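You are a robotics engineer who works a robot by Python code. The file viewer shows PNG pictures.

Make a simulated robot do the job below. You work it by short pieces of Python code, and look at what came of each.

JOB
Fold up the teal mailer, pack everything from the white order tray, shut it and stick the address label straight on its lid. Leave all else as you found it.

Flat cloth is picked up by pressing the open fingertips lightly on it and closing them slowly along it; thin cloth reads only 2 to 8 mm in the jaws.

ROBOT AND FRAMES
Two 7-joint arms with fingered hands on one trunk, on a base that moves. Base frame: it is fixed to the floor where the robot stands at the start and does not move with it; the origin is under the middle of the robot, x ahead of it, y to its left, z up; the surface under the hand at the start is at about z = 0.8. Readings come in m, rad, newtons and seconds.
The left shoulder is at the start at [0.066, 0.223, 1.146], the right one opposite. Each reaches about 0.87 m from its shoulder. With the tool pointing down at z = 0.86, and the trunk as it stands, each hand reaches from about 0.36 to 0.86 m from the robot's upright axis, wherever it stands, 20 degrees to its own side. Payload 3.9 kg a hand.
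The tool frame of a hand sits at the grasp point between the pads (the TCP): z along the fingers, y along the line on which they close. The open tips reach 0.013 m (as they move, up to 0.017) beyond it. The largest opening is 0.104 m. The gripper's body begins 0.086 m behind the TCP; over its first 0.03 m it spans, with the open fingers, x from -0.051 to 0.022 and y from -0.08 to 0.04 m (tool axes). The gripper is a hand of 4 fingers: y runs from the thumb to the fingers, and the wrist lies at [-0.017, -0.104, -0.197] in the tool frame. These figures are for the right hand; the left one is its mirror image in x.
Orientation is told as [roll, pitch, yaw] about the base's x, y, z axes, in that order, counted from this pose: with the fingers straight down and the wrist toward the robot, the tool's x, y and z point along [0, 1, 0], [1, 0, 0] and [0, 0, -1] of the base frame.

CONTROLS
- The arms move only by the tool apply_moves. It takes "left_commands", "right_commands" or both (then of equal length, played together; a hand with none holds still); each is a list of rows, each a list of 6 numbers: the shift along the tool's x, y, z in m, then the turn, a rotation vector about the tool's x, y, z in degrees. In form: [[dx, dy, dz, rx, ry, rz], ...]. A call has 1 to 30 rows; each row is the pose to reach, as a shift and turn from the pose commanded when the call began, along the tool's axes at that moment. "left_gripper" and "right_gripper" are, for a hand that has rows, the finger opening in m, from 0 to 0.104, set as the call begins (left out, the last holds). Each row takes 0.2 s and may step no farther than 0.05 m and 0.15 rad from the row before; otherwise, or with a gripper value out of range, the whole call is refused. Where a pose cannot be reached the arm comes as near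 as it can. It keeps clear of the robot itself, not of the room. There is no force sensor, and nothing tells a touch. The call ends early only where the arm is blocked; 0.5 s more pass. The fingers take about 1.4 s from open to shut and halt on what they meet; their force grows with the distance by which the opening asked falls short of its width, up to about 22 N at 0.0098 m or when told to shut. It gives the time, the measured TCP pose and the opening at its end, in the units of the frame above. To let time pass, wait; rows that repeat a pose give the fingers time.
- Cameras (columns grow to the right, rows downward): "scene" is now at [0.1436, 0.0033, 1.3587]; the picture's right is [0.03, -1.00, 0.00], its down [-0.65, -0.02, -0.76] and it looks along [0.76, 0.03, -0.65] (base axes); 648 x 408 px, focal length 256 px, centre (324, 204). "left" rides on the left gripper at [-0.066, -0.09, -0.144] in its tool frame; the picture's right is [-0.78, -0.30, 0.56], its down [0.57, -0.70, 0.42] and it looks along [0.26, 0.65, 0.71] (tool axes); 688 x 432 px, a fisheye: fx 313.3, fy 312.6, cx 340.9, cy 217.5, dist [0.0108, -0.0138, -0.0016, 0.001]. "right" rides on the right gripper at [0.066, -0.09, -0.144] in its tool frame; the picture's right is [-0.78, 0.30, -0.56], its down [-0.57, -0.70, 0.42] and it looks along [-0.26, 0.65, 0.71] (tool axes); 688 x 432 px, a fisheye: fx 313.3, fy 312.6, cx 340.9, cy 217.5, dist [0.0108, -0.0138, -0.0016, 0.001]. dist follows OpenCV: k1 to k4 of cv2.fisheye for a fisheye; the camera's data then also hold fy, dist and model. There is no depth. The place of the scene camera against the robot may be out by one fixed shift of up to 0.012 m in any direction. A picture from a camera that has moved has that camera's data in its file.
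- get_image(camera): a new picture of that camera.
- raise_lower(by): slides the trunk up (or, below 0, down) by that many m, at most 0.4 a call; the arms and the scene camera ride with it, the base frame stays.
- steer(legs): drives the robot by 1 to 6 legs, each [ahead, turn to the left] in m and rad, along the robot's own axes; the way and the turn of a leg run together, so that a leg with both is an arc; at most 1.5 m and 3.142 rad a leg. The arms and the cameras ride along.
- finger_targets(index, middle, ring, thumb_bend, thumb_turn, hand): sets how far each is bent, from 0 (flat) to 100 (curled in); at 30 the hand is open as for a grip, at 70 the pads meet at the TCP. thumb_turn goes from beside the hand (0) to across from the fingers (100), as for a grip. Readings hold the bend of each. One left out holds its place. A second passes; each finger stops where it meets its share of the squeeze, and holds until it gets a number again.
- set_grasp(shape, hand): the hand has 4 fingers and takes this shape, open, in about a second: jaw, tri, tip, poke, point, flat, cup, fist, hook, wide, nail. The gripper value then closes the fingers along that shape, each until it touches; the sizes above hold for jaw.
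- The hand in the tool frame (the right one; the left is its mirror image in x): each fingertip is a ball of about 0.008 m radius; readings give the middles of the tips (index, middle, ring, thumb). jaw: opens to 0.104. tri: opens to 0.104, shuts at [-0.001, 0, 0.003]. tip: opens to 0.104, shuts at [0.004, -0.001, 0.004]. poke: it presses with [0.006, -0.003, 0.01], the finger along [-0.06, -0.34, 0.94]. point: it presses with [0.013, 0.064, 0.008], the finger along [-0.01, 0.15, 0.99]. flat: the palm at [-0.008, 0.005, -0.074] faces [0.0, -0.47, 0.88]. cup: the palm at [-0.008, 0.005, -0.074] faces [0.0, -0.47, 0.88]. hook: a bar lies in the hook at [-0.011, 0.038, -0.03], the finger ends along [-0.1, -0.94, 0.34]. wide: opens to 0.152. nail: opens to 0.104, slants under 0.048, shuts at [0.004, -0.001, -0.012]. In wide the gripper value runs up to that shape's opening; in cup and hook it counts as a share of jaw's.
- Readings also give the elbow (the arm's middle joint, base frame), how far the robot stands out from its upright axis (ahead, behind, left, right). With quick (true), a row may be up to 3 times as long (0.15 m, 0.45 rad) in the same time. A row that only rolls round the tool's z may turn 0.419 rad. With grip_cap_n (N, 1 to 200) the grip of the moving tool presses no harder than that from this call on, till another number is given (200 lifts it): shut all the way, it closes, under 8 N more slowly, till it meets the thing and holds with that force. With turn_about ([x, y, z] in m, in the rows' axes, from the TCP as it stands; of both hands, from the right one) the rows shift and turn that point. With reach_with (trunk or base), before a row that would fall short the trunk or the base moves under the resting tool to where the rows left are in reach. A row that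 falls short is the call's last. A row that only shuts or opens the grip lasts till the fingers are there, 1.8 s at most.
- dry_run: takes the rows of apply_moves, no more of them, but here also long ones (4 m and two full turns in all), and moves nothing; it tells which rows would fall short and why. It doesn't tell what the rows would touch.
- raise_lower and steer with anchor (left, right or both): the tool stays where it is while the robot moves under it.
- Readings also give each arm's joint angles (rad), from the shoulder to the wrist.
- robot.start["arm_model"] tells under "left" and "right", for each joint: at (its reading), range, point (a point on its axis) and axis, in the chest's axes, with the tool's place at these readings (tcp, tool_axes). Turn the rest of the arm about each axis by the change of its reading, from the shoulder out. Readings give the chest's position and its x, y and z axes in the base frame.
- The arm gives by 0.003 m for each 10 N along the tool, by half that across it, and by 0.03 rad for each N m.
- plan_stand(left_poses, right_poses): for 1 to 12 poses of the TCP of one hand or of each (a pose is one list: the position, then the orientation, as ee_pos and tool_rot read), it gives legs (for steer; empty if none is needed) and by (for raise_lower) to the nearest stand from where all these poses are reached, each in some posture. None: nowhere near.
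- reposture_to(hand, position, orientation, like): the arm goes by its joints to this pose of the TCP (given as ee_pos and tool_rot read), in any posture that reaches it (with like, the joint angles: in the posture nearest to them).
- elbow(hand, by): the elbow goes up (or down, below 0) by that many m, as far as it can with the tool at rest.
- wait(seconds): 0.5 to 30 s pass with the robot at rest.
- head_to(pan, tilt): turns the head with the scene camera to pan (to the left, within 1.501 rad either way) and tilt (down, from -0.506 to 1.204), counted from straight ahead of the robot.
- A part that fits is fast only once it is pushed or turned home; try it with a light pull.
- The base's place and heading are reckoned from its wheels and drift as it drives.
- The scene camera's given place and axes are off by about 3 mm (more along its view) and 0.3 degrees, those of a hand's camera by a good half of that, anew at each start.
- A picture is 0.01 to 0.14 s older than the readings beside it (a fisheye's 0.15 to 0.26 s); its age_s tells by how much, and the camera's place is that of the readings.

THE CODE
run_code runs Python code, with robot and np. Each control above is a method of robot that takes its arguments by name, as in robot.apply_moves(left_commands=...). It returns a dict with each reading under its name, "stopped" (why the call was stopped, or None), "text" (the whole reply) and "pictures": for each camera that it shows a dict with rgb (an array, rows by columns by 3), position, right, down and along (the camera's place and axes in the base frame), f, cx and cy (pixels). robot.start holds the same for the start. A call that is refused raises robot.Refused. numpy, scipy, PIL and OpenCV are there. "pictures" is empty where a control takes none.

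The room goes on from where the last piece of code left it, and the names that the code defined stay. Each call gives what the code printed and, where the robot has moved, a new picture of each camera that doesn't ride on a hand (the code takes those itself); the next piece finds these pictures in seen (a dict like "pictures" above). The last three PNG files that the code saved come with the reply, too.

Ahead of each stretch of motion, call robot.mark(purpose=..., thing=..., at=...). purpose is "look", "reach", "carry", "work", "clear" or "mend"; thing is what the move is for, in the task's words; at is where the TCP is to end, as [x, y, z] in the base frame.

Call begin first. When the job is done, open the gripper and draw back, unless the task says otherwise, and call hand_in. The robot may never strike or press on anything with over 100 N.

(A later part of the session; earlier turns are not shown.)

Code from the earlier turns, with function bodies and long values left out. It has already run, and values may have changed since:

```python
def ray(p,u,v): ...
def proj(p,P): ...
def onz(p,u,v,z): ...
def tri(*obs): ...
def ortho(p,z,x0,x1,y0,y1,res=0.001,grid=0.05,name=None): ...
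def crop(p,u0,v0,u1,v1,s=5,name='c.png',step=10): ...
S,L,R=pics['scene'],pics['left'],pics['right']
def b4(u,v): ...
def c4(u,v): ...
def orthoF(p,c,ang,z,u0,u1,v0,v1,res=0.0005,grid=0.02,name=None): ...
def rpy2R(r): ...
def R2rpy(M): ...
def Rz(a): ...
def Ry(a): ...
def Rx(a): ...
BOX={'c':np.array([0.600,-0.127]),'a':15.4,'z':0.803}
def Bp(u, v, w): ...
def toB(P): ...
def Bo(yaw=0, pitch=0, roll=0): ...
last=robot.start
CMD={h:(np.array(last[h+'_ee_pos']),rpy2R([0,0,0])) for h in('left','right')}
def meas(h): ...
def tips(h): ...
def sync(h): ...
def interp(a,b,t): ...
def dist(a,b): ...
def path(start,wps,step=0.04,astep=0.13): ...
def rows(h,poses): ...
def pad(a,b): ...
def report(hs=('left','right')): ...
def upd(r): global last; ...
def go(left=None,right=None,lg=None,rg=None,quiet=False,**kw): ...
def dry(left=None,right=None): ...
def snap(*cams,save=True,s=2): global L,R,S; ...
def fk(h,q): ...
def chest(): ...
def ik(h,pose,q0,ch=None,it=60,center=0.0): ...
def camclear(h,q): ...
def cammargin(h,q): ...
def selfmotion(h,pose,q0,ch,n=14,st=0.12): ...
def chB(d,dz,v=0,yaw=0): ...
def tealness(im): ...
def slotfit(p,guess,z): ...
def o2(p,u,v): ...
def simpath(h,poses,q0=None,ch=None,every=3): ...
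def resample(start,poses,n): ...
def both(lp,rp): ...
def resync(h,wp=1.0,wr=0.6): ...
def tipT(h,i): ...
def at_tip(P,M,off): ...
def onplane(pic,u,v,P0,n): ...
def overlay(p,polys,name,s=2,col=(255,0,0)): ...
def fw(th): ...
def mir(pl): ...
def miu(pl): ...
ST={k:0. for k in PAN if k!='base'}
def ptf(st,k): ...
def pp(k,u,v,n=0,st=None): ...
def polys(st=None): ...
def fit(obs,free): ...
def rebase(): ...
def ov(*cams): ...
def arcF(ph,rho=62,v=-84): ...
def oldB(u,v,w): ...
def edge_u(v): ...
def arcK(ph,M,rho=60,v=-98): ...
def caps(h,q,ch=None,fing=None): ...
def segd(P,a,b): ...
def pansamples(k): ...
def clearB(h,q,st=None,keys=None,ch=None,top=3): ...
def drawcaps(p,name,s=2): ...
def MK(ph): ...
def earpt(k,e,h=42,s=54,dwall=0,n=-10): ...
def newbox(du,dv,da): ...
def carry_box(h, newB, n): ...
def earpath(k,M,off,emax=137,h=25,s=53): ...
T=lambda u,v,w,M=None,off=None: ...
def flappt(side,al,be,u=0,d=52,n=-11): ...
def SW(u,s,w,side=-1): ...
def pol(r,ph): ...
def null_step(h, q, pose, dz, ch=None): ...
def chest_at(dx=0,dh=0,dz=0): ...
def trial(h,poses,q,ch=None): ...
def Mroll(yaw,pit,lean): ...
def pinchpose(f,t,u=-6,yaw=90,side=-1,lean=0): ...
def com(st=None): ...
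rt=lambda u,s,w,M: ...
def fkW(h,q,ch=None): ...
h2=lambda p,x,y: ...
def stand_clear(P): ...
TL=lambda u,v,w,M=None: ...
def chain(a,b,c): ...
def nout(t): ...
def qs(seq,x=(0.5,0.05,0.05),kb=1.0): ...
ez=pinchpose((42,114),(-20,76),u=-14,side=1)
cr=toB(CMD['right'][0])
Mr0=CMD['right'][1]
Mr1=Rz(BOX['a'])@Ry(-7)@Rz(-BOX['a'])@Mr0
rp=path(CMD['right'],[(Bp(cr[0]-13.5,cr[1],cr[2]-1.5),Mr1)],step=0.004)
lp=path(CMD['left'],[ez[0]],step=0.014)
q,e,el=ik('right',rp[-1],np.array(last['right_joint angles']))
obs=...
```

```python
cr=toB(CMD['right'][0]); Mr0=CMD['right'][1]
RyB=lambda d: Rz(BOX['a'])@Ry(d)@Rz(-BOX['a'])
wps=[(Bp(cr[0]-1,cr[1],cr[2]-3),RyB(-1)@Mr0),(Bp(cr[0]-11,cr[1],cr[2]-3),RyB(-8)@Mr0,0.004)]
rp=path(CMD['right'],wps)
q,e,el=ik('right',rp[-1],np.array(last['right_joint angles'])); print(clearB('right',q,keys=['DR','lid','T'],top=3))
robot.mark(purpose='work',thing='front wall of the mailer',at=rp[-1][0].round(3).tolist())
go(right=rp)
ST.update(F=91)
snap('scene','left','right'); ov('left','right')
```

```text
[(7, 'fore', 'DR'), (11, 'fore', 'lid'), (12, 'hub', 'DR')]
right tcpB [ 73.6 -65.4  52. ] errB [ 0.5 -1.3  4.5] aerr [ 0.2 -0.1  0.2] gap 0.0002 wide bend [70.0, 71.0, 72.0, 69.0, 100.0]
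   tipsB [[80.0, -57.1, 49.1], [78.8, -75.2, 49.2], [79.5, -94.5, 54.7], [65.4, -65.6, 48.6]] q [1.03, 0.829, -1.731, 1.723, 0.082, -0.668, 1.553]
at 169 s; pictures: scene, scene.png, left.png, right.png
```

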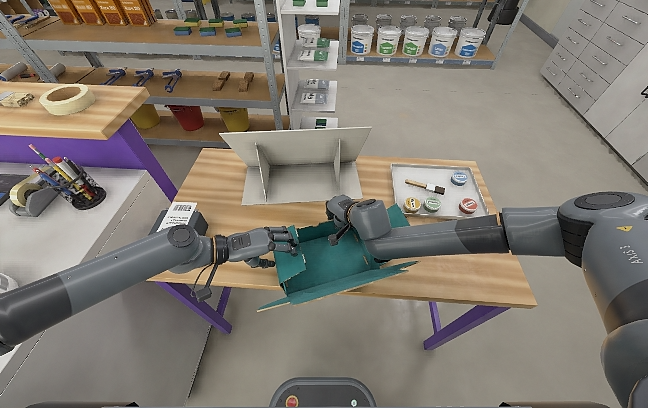

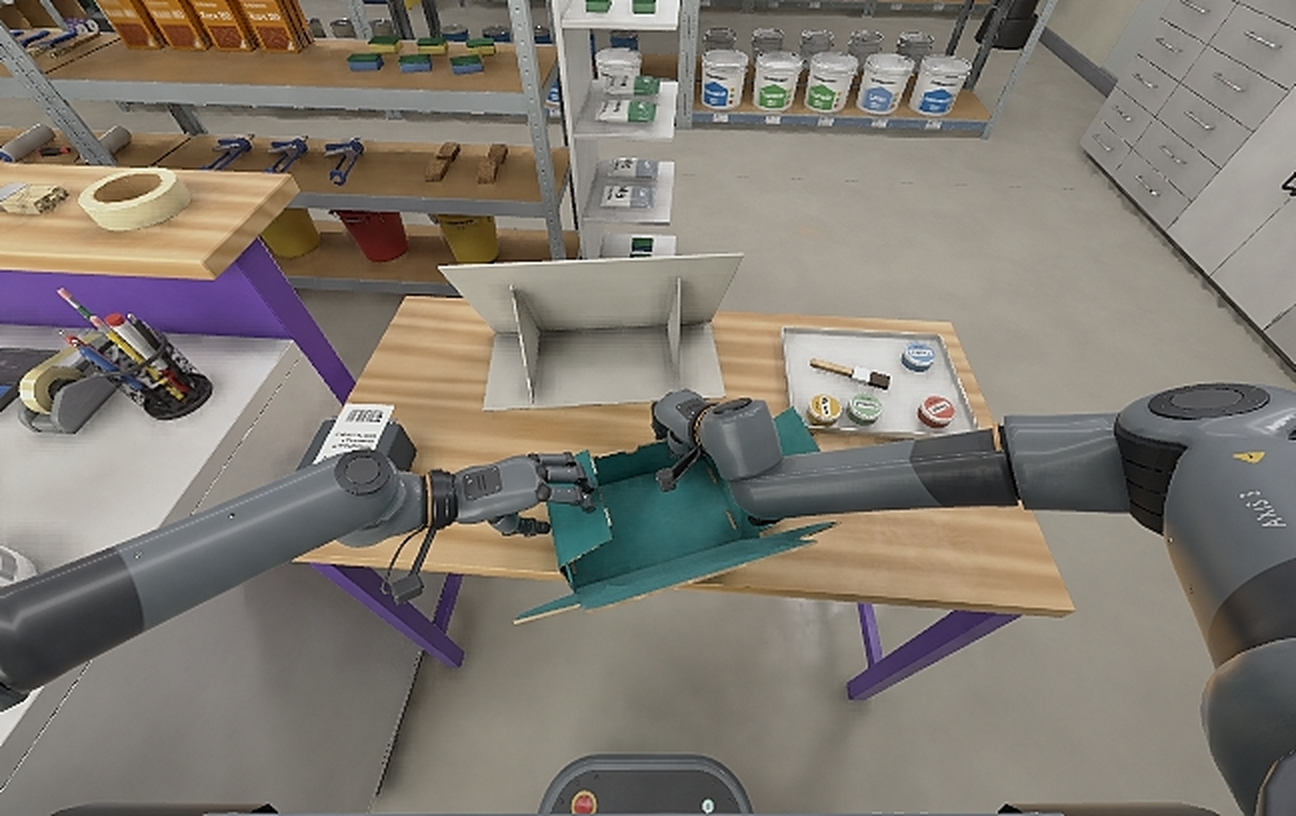

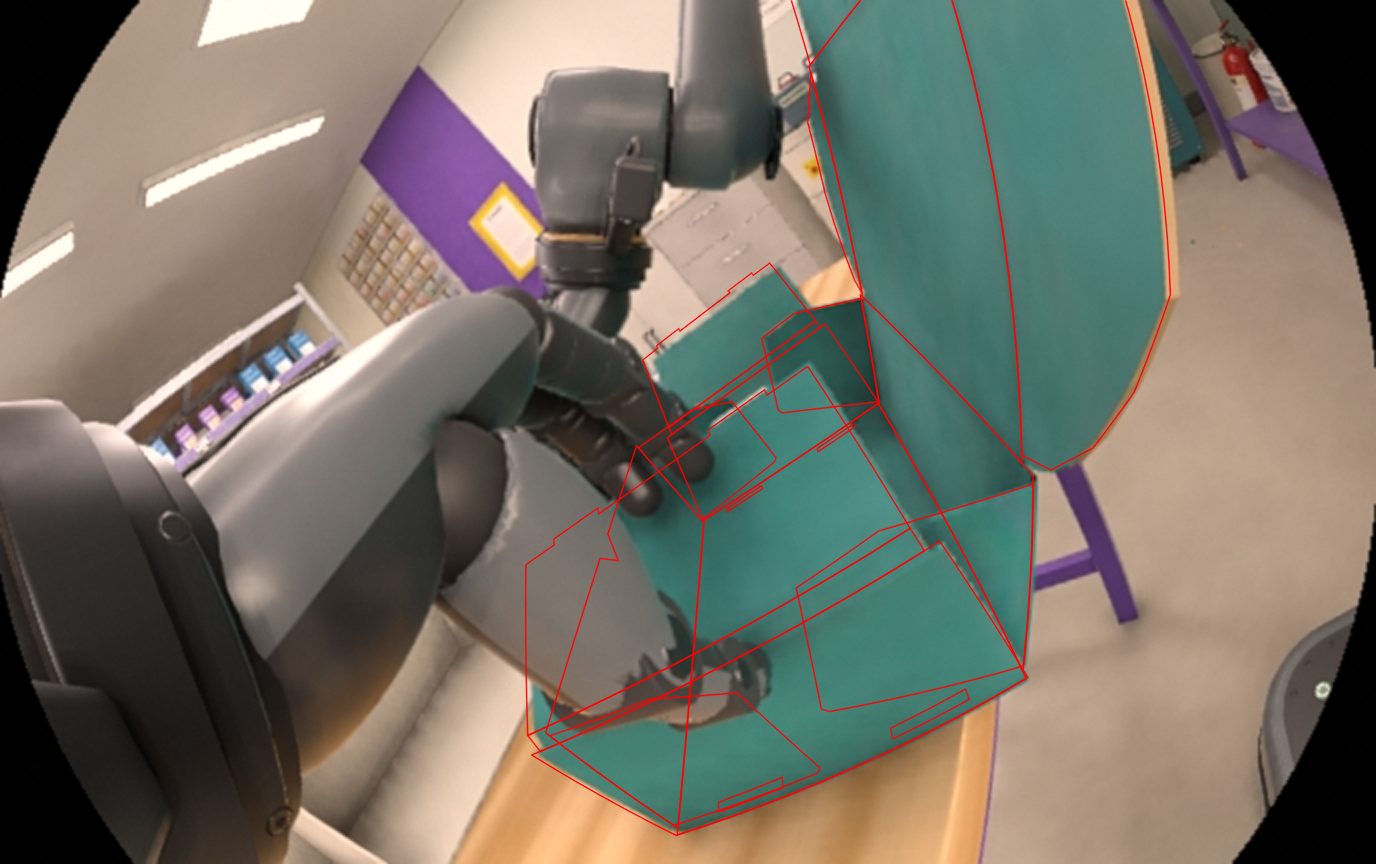

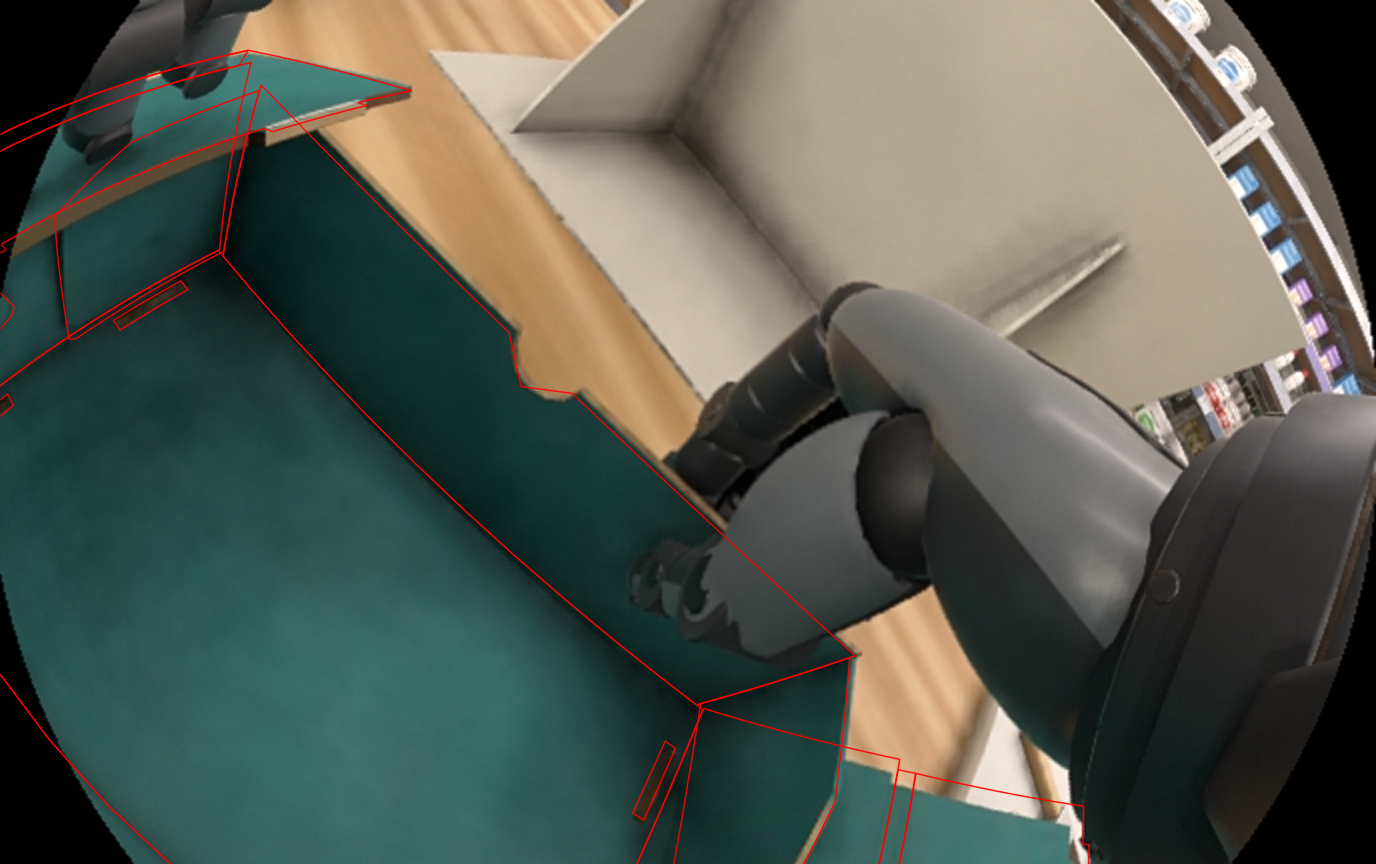

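```python
PP=[((50,98),(-15,66)),((50,80),(-15,54))]
PZ=[pinchpose(f,t,u=-12,side=1) for f,t in PP]; print([round(p_[1],3) for p_ in PZ])
robot.mark(purpose='work',thing='left side flap of the mailer',at=PZ[1][0][0].round(3).tolist())
go(left=path(CMD['left'],[p_[0] for p_ in PZ],step=0.012))
ST.update(AL=90,BL=45,CL=55)
snap('left','right'); ov('left','right')
```

```text
[np.float64(0.056), np.float64(0.054)]
left tcpB [-11.4 104.3  85. ] errB [ 0.6 -3.8 15.2] aerr [-2.  -1.7  0.1] gap 0.0561 jaw bend [48.0, 46.0, 50.0, 50.0, 100.0]
   tipsB [[-21.6, 70.3, 96.4], [-1.1, 66.9, 97.7], [20.9, 73.6, 99.5], [-11.6, 135.5, 67.8]] q [0.4, 1.232, -0.984, 2.096, 1.943, -0.335, -1.075]
at 171 s; pictures: scene, left.png, right.png
```

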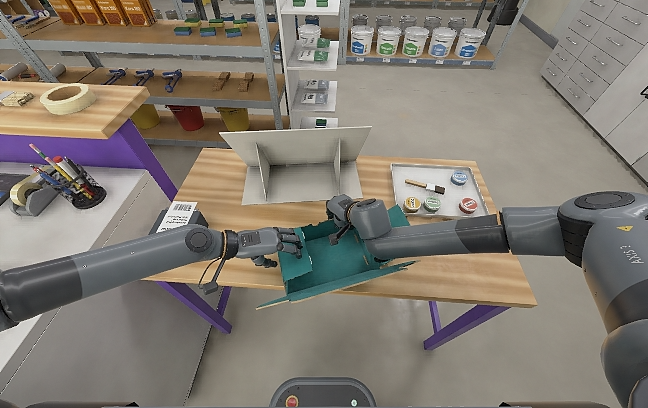

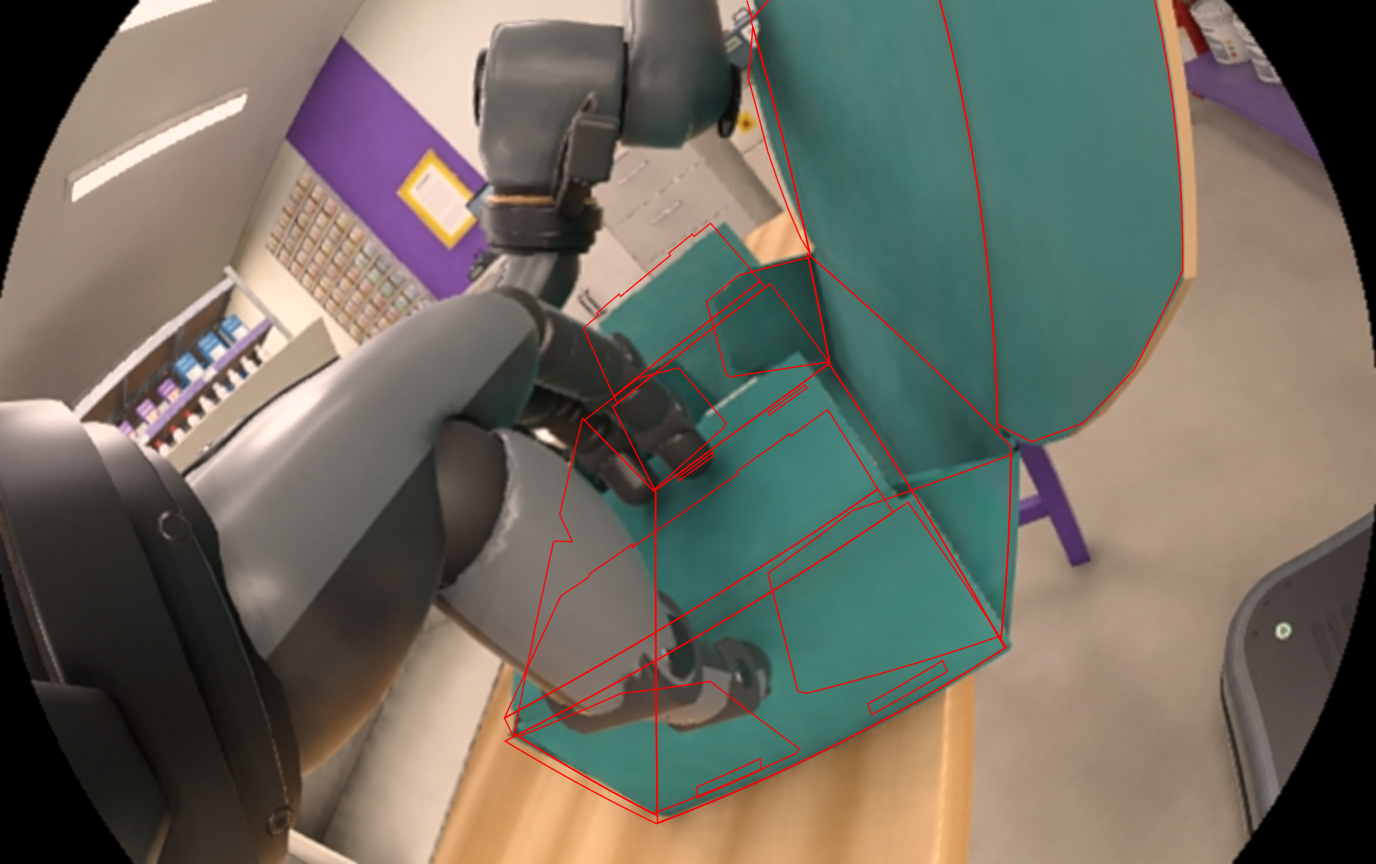

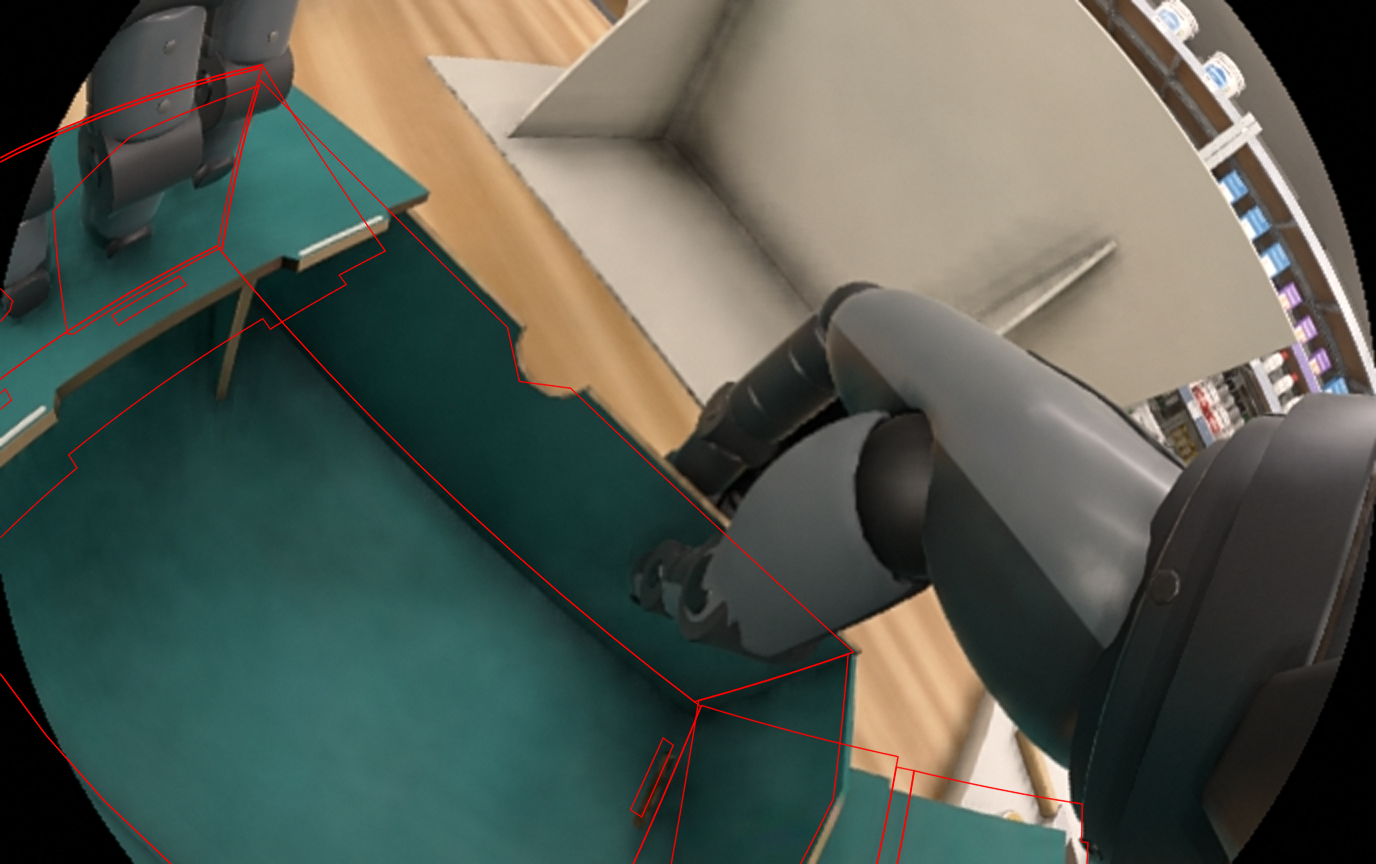

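```python
ST.update(AL=88,BL=25,CL=40,F=77)
offRing=lambda gap: np.array([-0.034,gap/2+0.008,0.0])
oR=offRing(0.05)
TR=lambda u,v,w,M: at_tip(Bp(u,v,w),M,oR)
def lidpt(K,lid,h,v,n=-10): return pp('lid',-73.4-h,v,n,{**ST,'K':K,'lid':lid})
print(lidpt(65,0,190,-90,-25).round(),lidpt(78,3,185,-90).round(),lidpt(91,10,185,-90).round())
def rpath(yaw,pit):
    w=[(Bp(82,-68,115),Bo(3,0)),(Bp(50,-190,185),Bo(25,-8)),(Bp(-90,-265,195),Bo(yaw,-22)),TR(-190,-190,175,Bo(yaw,pit)),TR(*lidpt(65,0,190,-95,-35),Bo(yaw,pit))]
    a=path(CMD['right'],w)
    b=path(a[-1],[TR(*lidpt(78,3,185,-90),Bo(yaw,pit)),TR(*lidpt(91,10,185,-90),Bo(yaw,pit))],step=0.025)
    return a,b
for yaw,pit in [(45,-35),(60,-35),(55,-45)]:
    a,b=rpath(yaw,pit); q=np.array(last['right_joint angles']); print(yaw,pit,len(a),len(b))
    for i,p_ in enumerate(a+b):
        q,e,el=ik('right',p_,q)
        if i%2==0 or e>1e-3: print('  ',i,q.round(2),'%.3f'%e,'cam %.0f'%cammargin('right',q),el.round(2),clearB('right',q,keys=['DR','lid','T','CR'],top=1) if i<len(a) else '')
```

```text
[-176.  -90.  162.] [-116.  -90.  180.] [-61. -90. 185.]
45 -35 18 6
   0 [ 1.14  0.86 -1.75  1.8   0.3  -0.73  1.5 ] 0.000 cam 52 [ 0.52 -0.54  1.23] [(34, 'fore', 'T')]
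   2 [ 1.26  1.02 -1.76  1.93  0.49 -0.65  1.36] 0.000 cam 45 [ 0.52 -0.57  1.28] [(72, 'hub', 'T')]
   4 [ 1.34  1.26 -1.85  1.99  0.56 -0.34  1.11] 0.000 cam 31 [ 0.49 -0.62  1.32] [(107, 'hub', 'T')]
   6 [ 1.48  1.47 -2.07  2.04  0.64  0.01  0.84] 0.000 cam 17 [ 0.45 -0.66  1.36] [(119, 'cam', 'T')]
   8 [ 1.61  1.66 -2.37  2.03  0.46  0.41  0.76] 0.000 cam 14 [ 0.41 -0.69  1.37] [(132, 'palmI', 'DR')]
   10 [ 1.56  1.81 -2.45  2.07  0.39  0.61  0.61] 0.000 cam 8 [ 0.37 -0.71  1.37] [(104, 'palmI', 'DR')]
   12 [ 1.45  1.91 -2.51  2.2   0.46  0.67  0.36] 0.000 cam 1 [ 0.34 -0.72  1.37] [(84, 'palmI', 'DR')]
   14 [ 1.3   1.95 -2.57  2.28  0.52  0.79  0.1 ] 0.000 cam 2 [ 0.32 -0.73  1.37] [(89, 'palmR', 'DR')]
   16 [ 1.25  1.82 -2.56  2.44  0.81  0.67 -0.23] 0.000 cam 12 [ 0.35 -0.72  1.36] [(53, 'palmR', 'T')]
   18 [ 1.25  1.71 -2.47  2.51  1.1   0.6  -0.43] 0.000 cam 21 [ 0.38 -0.71  1.35] 
   20 [ 1.32  1.66 -2.37  2.5   1.26  0.54 -0.42] 0.000 cam 20 [ 0.4  -0.7   1.35] 
   22 [ 1.36  1.57 -2.29  2.44  1.37  0.52 -0.4 ] 0.000 cam 20 [ 0.43 -0.69  1.35] 
60 -35 20 6
   0 [ 1.14  0.86 -1.75  1.8   0.3  -0.73  1.5 ] 0.000 cam 52 [ 0.52 -0.54  1.23] [(34, 'fore', 'T')]
   2 [ 1.26  1.02 -1.76  1.93  0.49 -0.65  1.36] 0.000 cam 45 [ 0.52 -0.57  1.28] [(72, 'hub', 'T')]
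   4 [ 1.34  1.26 -1.85  1.99  0.56 -0.34  1.11] 0.000 cam 31 [ 0.49 -0.62  1.32] [(107, 'hub', 'T')]
   6 [ 1.57  1.41 -2.15  2.01  0.72  0.02  0.82] 0.000 cam 16 [ 0.47 -0.64  1.37] [(123, 'cam', 'T')]
   8 [ 1.78  1.46 -2.51  1.96  0.6   0.4   0.75] 0.000 cam 14 [ 0.45 -0.65  1.39] [(146, 'cam', 'DR')]
   10 [ 1.75  1.54 -2.57  1.85  0.36  0.73  0.76] 0.000 cam 14 [ 0.43 -0.67  1.39] [(129, 'palmI', 'DR')]
   12 [ 1.67  1.64 -2.57  1.87  0.27  0.88  0.66] 0.000 cam 8 [ 0.41 -0.69  1.38] [(107, 'palmI', 'DR')]
   14 [ 1.54  1.76 -2.57  2.    0.26  0.9   0.5 ] 0.000 cam 4 [ 0.38 -0.71  1.37] [(88, 'palmI', 'DR')]
   16 [ 1.38  1.83 -2.57  2.08  0.27  0.96  0.31] 0.000 cam 1 [ 0.36 -0.72  1.36] [(86, 'palmR', 'DR')]
   18 [ 1.32  1.75 -2.55  2.24  0.42  0.78  0.13] 0.000 cam 1 [ 0.37 -0.71  1.35] [(54, 'palmR', 'T')]
   20 [ 1.31  1.66 -2.48  2.31  0.57  0.68  0.04] 0.000 cam 3 [ 0.4  -0.7   1.35] 
   22 [ 1.38  1.6  -2.41  2.28  0.65  0.64  0.12] 0.000 cam 1 [ 0.42 -0.69  1.35] 
   24 [ 1.4   1.51 -2.35  2.22  0.72  0.63  0.16] 0.000 cam 1 [ 0.44 -0.68  1.34] 
55 -45 19 6
   0 [ 1.14  0.86 -1.75  1.8   0.3  -0.73  1.5 ] 0.000 cam 52 [ 0.52 -0.54  1.23] [(34, 'fore', 'T')]
   2 [ 1.26  1.02 -1.76  1.93  0.49 -0.65  1.36] 0.000 cam 45 [ 0.52 -0.57  1.28] [(72, 'hub', 'T')]
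   4 [ 1.34  1.26 -1.85  1.99  0.56 -0.34  1.11] 0.000 cam 31 [ 0.49 -0.62  1.32] [(107, 'hub', 'T')]
   6 [ 1.56  1.43 -2.15  2.02  0.7   0.03  0.82] 0.000 cam 16 [ 0.46 -0.65  1.37] [(122, 'cam', 'T')]
   8 [ 1.76  1.52 -2.51  1.97  0.55  0.43  0.75] 0.000 cam 13 [ 0.44 -0.66  1.39] [(141, 'palmI', 'DR')]
   10 [ 1.72  1.62 -2.57  1.85  0.31  0.8   0.73] 0.000 cam 11 [ 0.42 -0.68  1.38] [(127, 'palmI', 'DR')]
   12 [ 1.57  1.72 -2.57  1.98  0.4   0.88  0.47] 0.000 cam 3 [ 0.39 -0.7   1.37] [(92, 'palmI', 'DR')]
   14 [ 1.37  1.74 -2.57  2.04  0.49  1.03  0.21] 0.000 cam 1 [ 0.38 -0.71  1.36] [(84, 'palmR', 'DR')]
   16 [ 1.24  1.68 -2.56  2.13  0.58  1.06 -0.  ] 0.000 cam 4 [ 0.39 -0.71  1.34] [(72, 'palmR', 'DR')]
   18 [ 1.16  1.57 -2.5   2.26  0.74  0.93 -0.2 ] 0.000 cam 11 [ 0.41 -0.7   1.32] [(43, 'palmR', 'T')]
   20 [ 1.23  1.54 -2.43  2.26  0.81  0.87 -0.14] 0.000 cam 8 [ 0.42 -0.69  1.33] 
   22 [ 1.28  1.48 -2.36  2.22  0.89  0.83 -0.08] 0.000 cam 6 [ 0.44 -0.68  1.33] 
   24 [ 1.3   1.41 -2.31  2.16  0.95  0.82 -0.04] 0.000 cam 5 [ 0.46 -0.66  1.32]
at 171 s; pictures: none, as the robot has not moved
```

```python
q0=np.array(last['right_joint angles'])
def rpath(yaw,pit,h,v,lean=0):
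    M=Mroll(yaw,pit,lean)
    s=lidpt(65,0,h,v,-30)
    w=[(Bp(82,-68,115),Bo(3,0)),(Bp(45,-200,175),Mroll(22,-15,lean/3)),(Bp(-100,-290,160),Mroll(yaw*0.85,pit*0.8,lean)),TR(s[0]-12,-215,s[2]+5,M),TR(*s,M)]
    a=path(CMD['right'],w)
    b=path(a[-1],[TR(*lidpt(78,3,h,v),M),TR(*lidpt(91,8,h,v),M)],step=0.025)
    return a,b
for yaw in (30,45,60,80):
  for pit in (-40,-55,-68):
    for h,v in ((150,-100),(185,-100)):
        a,b=rpath(yaw,pit,h,v); o,q=trial('right',a+b,q0)
        print(yaw,pit,h,'cam min %.0f end %.0f'%(o[:,0].min(),o[-1,0]),'err %.3f'%o[:,1].max(),'lim %.2f'%o[:,2].min(),q.round(2))
```

```text
30 -40 150 cam min 4 end 10 err 0.000 lim 0.32 [-0.43  0.95 -0.58  2.16 -0.23  0.16  0.66]
30 -40 185 cam min 5 end 12 err 0.000 lim 0.19 [-0.42  1.02 -0.55  2.25 -0.21  0.09  0.72]
30 -55 150 cam min 3 end 6 err 0.000 lim 0.41 [-0.48  0.71 -0.52  1.95 -0.26  0.51  0.55]
30 -55 185 cam min 3 end 8 err 0.000 lim 0.31 [-0.49  0.75 -0.49  2.06 -0.27  0.44  0.61]
30 -68 150 cam min 1 end 3 err 0.000 lim 0.50 [-0.44  0.55 -0.51  1.75 -0.24  0.81  0.46]
30 -68 185 cam min 1 end 5 err 0.000 lim 0.40 [-0.46  0.58 -0.49  1.87 -0.25  0.73  0.51]
45 -40 150 cam min 1 end 4 err 0.000 lim 0.34 [-0.09  1.3  -0.85  2.11  0.17  0.38  0.48]
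45 -40 185 cam min 1 end 3 err 0.000 lim 0.21 [-0.07  1.39 -0.83  2.21  0.28  0.34  0.45]
45 -55 150 cam min 2 end 5 err 0.000 lim 0.54 [-0.21  1.02 -0.73  1.87 -0.02  0.7   0.54]
45 -55 185 cam min 2 end 6 err 0.000 lim 0.46 [-0.22  1.09 -0.69  1.98  0.01  0.64  0.56]
45 -68 150 cam min -5 end 4 err 0.000 lim 0.54 [-0.21  0.82 -0.7   1.67 -0.06  0.97  0.51]
45 -68 185 cam min -4 end 5 err 0.000 lim 0.54 [-0.23  0.88 -0.67  1.79 -0.05  0.9   0.54]
60 -40 150 cam min 1 end 8 err 0.000 lim 0.46 [ 0.35  1.39 -1.25  1.94  0.11  0.68  0.61]
60 -40 185 cam min 1 end 10 err 0.000 lim 0.33 [ 0.38  1.47 -1.23  2.02  0.12  0.66  0.66]
60 -55 150 cam min -4 end 6 err 0.000 lim 0.54 [ 0.14  1.17 -1.04  1.72  0.04  0.95  0.59]
60 -55 185 cam min -3 end 7 err 0.000 lim 0.54 [ 0.15  1.24 -1.01  1.82  0.07  0.9   0.63]
60 -68 150 cam min -14 end -2 err 0.000 lim 0.44 [ 0.08  0.96 -0.96  1.52  0.02  1.19  0.58]
60 -68 185 cam min -13 end -0 err 0.000 lim 0.47 [ 0.08  1.03 -0.93  1.64  0.04  1.13  0.61]
80 -40 150 cam min -10 end 1 err 0.000 lim 0.54 [ 0.75  1.29 -1.57  1.64 -0.05  1.06  0.74]
80 -40 185 cam min -10 end 0 err 0.000 lim 0.54 [ 0.79  1.35 -1.55  1.71 -0.05  1.05  0.8 ]
80 -55 150 cam min -19 end -10 err 0.000 lim 0.37 [ 0.55  1.12 -1.39  1.43 -0.01  1.3   0.69]
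80 -55 185 cam min -19 end -10 err 0.000 lim 0.40 [ 0.57  1.19 -1.37  1.53  0.    1.27  0.74]
80 -68 150 cam min -27 end -19 err 0.000 lim 0.14 [ 0.45  0.94 -1.3   1.23  0.02  1.52  0.67]
80 -68 185 cam min -25 end -18 err 0.000 lim 0.19 [ 0.46  1.02 -1.26  1.36  0.04  1.47  0.72]
at 171 s; pictures: none, as the robot has not moved
```

```python
a,b=rpath(45,-42,182,-98)
q=q0
for i,p_ in enumerate(a):
    q,e,el=ik('right',p_,q); print(clearB('right',q,keys=['DR','lid','T','CR'],top=1)[0],end=' ')
print()
ez=pinchpose((42,113),(-20,76),u=-9,side=1)
lp=path(CMD['left'],[ez[0]],step=0.016)
robot.mark(purpose='mend',thing='left side flap of the mailer',at=ez[0][0].round(3).tolist())
go(left=lp,right=[CMD['right']]*len(lp),rg=0.05)
dry(right=a+b)
robot.mark(purpose='reach',thing='back wall and lid of the mailer',at=a[-1][0].round(3).tolist())
go(right=a)
snap('scene','left','right'); ov('scene','left','right')
```

```text
(34, 'fore', 'T') (61, 'fore', 'T') (65, 'hub', 'T') (74, 'hub', 'T') (87, 'cam', 'T') (100, 'cam', 'T') (99, 'cam', 'DR') (103, 'cam', 'DR') (121, 'palmI', 'DR') (117, 'palmI', 'DR') (121, 'palmI', 'DR') (100, 'palmI', 'DR') (89, 'palmI', 'DR') (92, 'palmI', 'DR') (98, 'palmR', 'DR') (73, 'palmR', 'DR') (58, 'palmR', 'DR') (39, 'palmR', 'T') 
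left tcpB [ -7.4 114.4  96.8] errB [ 1.6 -0.7 -0.3] aerr [-0.2 -0.1 -0.1] gap 0.0481 jaw bend [51.0, 58.0, 50.0, 51.0, 100.0]
   tipsB [[-17.6, 84.4, 110.3], [3.4, 92.7, 108.2], [24.8, 85.4, 114.5], [-7.7, 143.3, 76.1]] q [0.192, 1.187, -0.719, 2.042, 2.206, -0.485, -1.375]
right tcpB [ 72.5 -64.3  47.9] errB [-0.6 -0.3  0.4] aerr [-0.   0.   0.1] gap 0.0091 wide bend [66.0, 68.0, 70.0, 66.0, 100.0]
   tipsB [[83.7, -54.8, 45.2], [84.3, -73.3, 45.2], [85.4, -92.3, 50.7], [60.1, -67.0, 43.9]] q [1.03, 0.827, -1.733, 1.723, 0.084, -0.67, 1.553]
every row is in reach
right fingertips at the last pose, as now bent (base frame): [[0.525, -0.256, 0.974], [0.544, -0.261, 0.973], [0.562, -0.272, 0.973], [0.527, -0.289, 0.947]]
right tcpB [-220.1  -92.9  130.8] errB [-1.2 -1.6  0.6] aerr [ 0.2 -0.2 -0.1] gap 0.0491 wide bend [51.0, 51.0, 51.0, 50.0, 100.0]
   tipsB [[-207.8, -66.3, 150.1], [-193.5, -81.9, 149.8], [-180.1, -98.0, 153.2], [-236.5, -109.9, 106.5]] q [-0.536, 1.456, -0.691, 2.264, 0.305, 0.564, 0.15]
at 176 s; pictures: scene, scene.png, left.png, right.png
```

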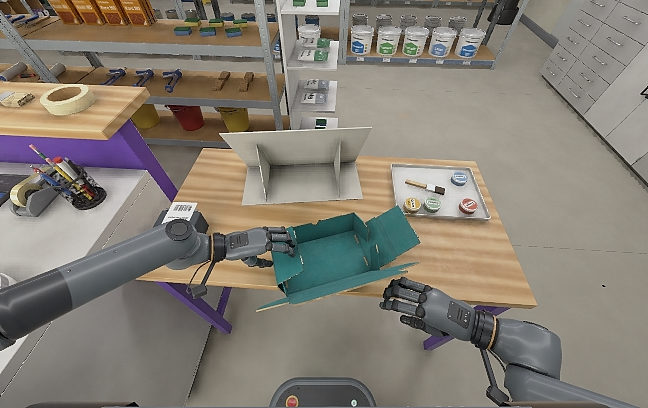

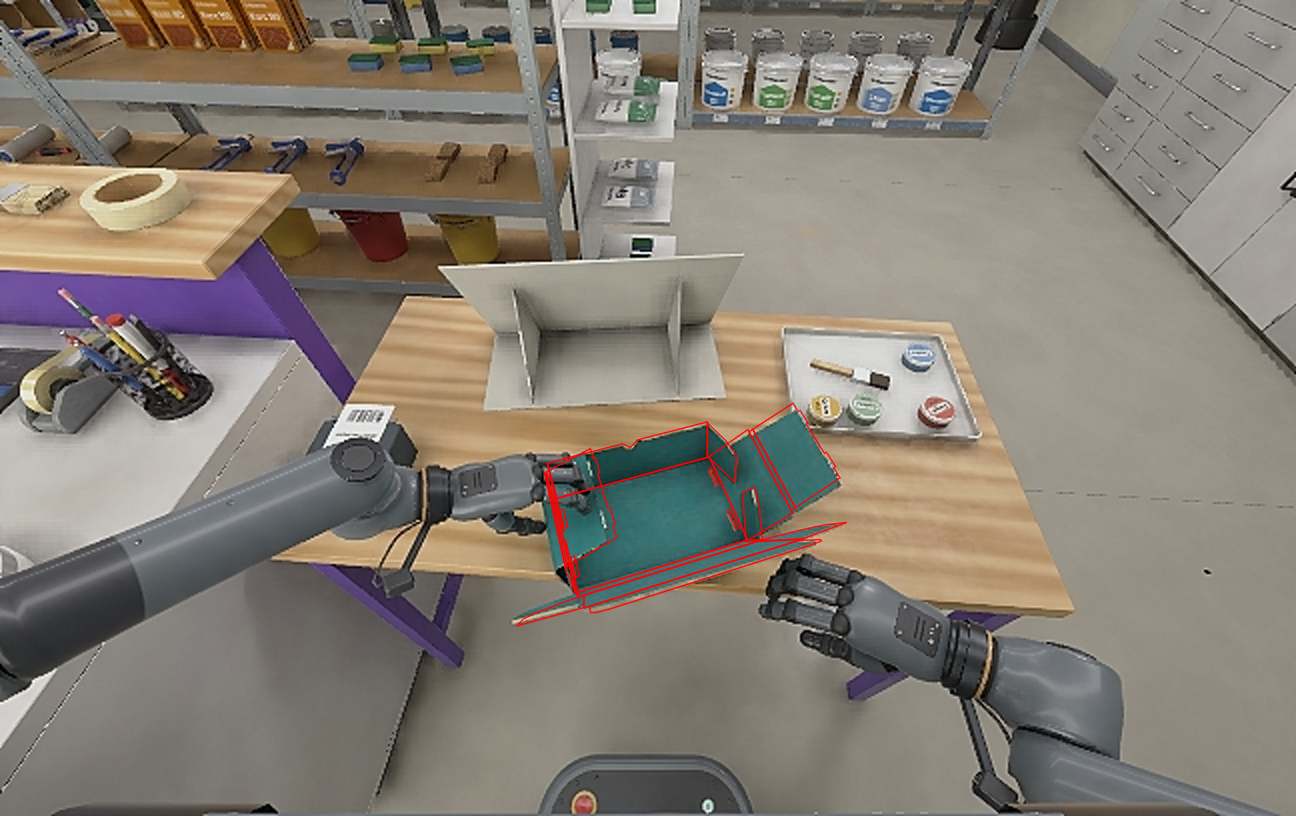

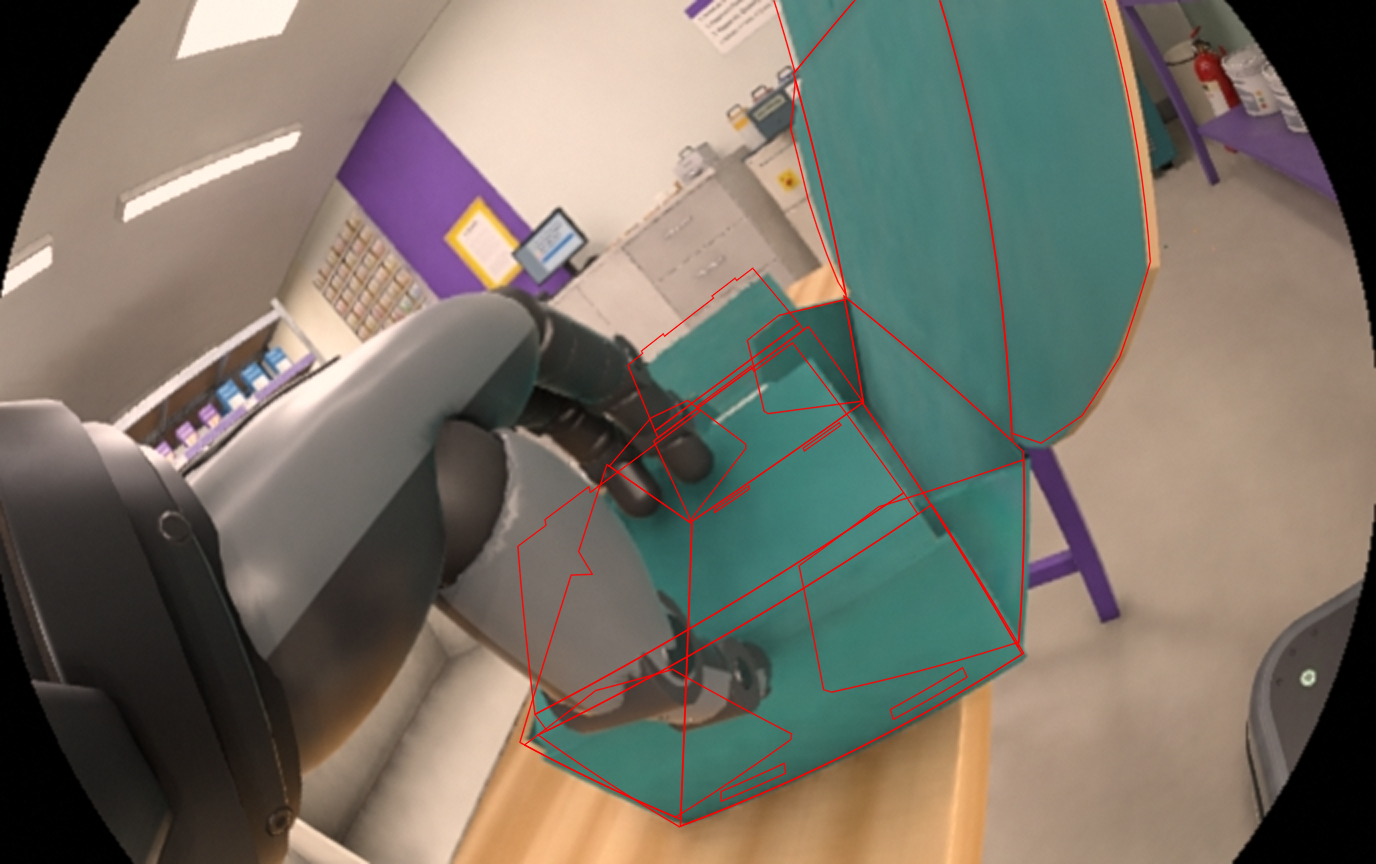

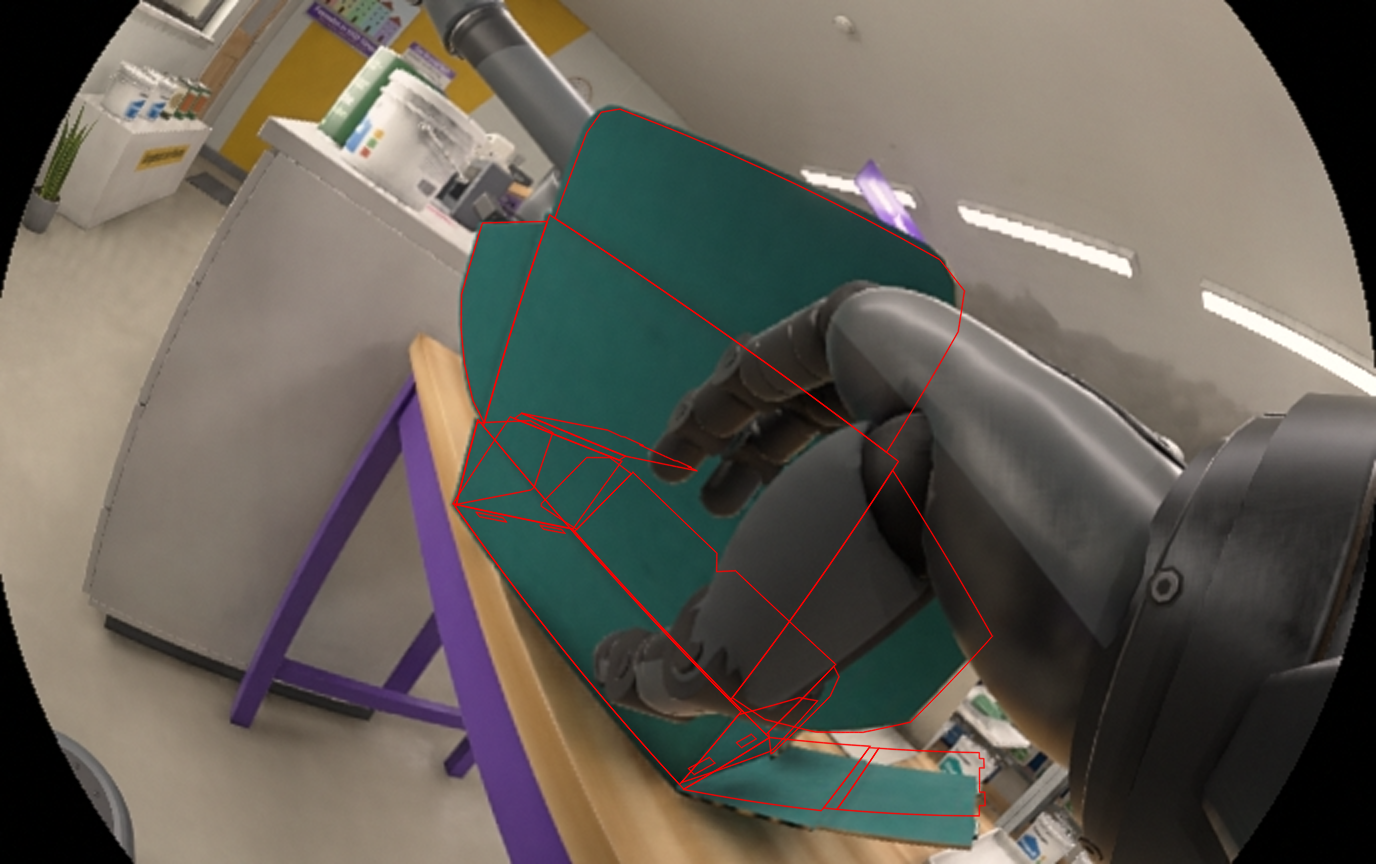

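```python
ST['AR']=33
robot.mark(purpose='work',thing='back wall and lid of the mailer',at=b[-1][0].round(3).tolist())
go(right=b); ST.update(K=90,lid=8,AL=83)
snap('scene','left','right'); ov('scene','left','right')
```

```text
right tcpB [-106.2  -89.8  160.1] errB [ 0.4  1.5 -0.1] aerr [ 0.3 -0.1 -0. ] gap 0.0491 wide bend [51.0, 51.0, 51.0, 50.0, 100.0]
   tipsB [[-93.9, -63.2, 179.4], [-79.6, -78.7, 179.1], [-66.2, -94.9, 182.4], [-122.6, -106.8, 135.8]] q [-0.082, 1.351, -0.84, 2.187, 0.284, 0.38, 0.41]
at 178 s; pictures: scene, scene.png, left.png, right.png
```

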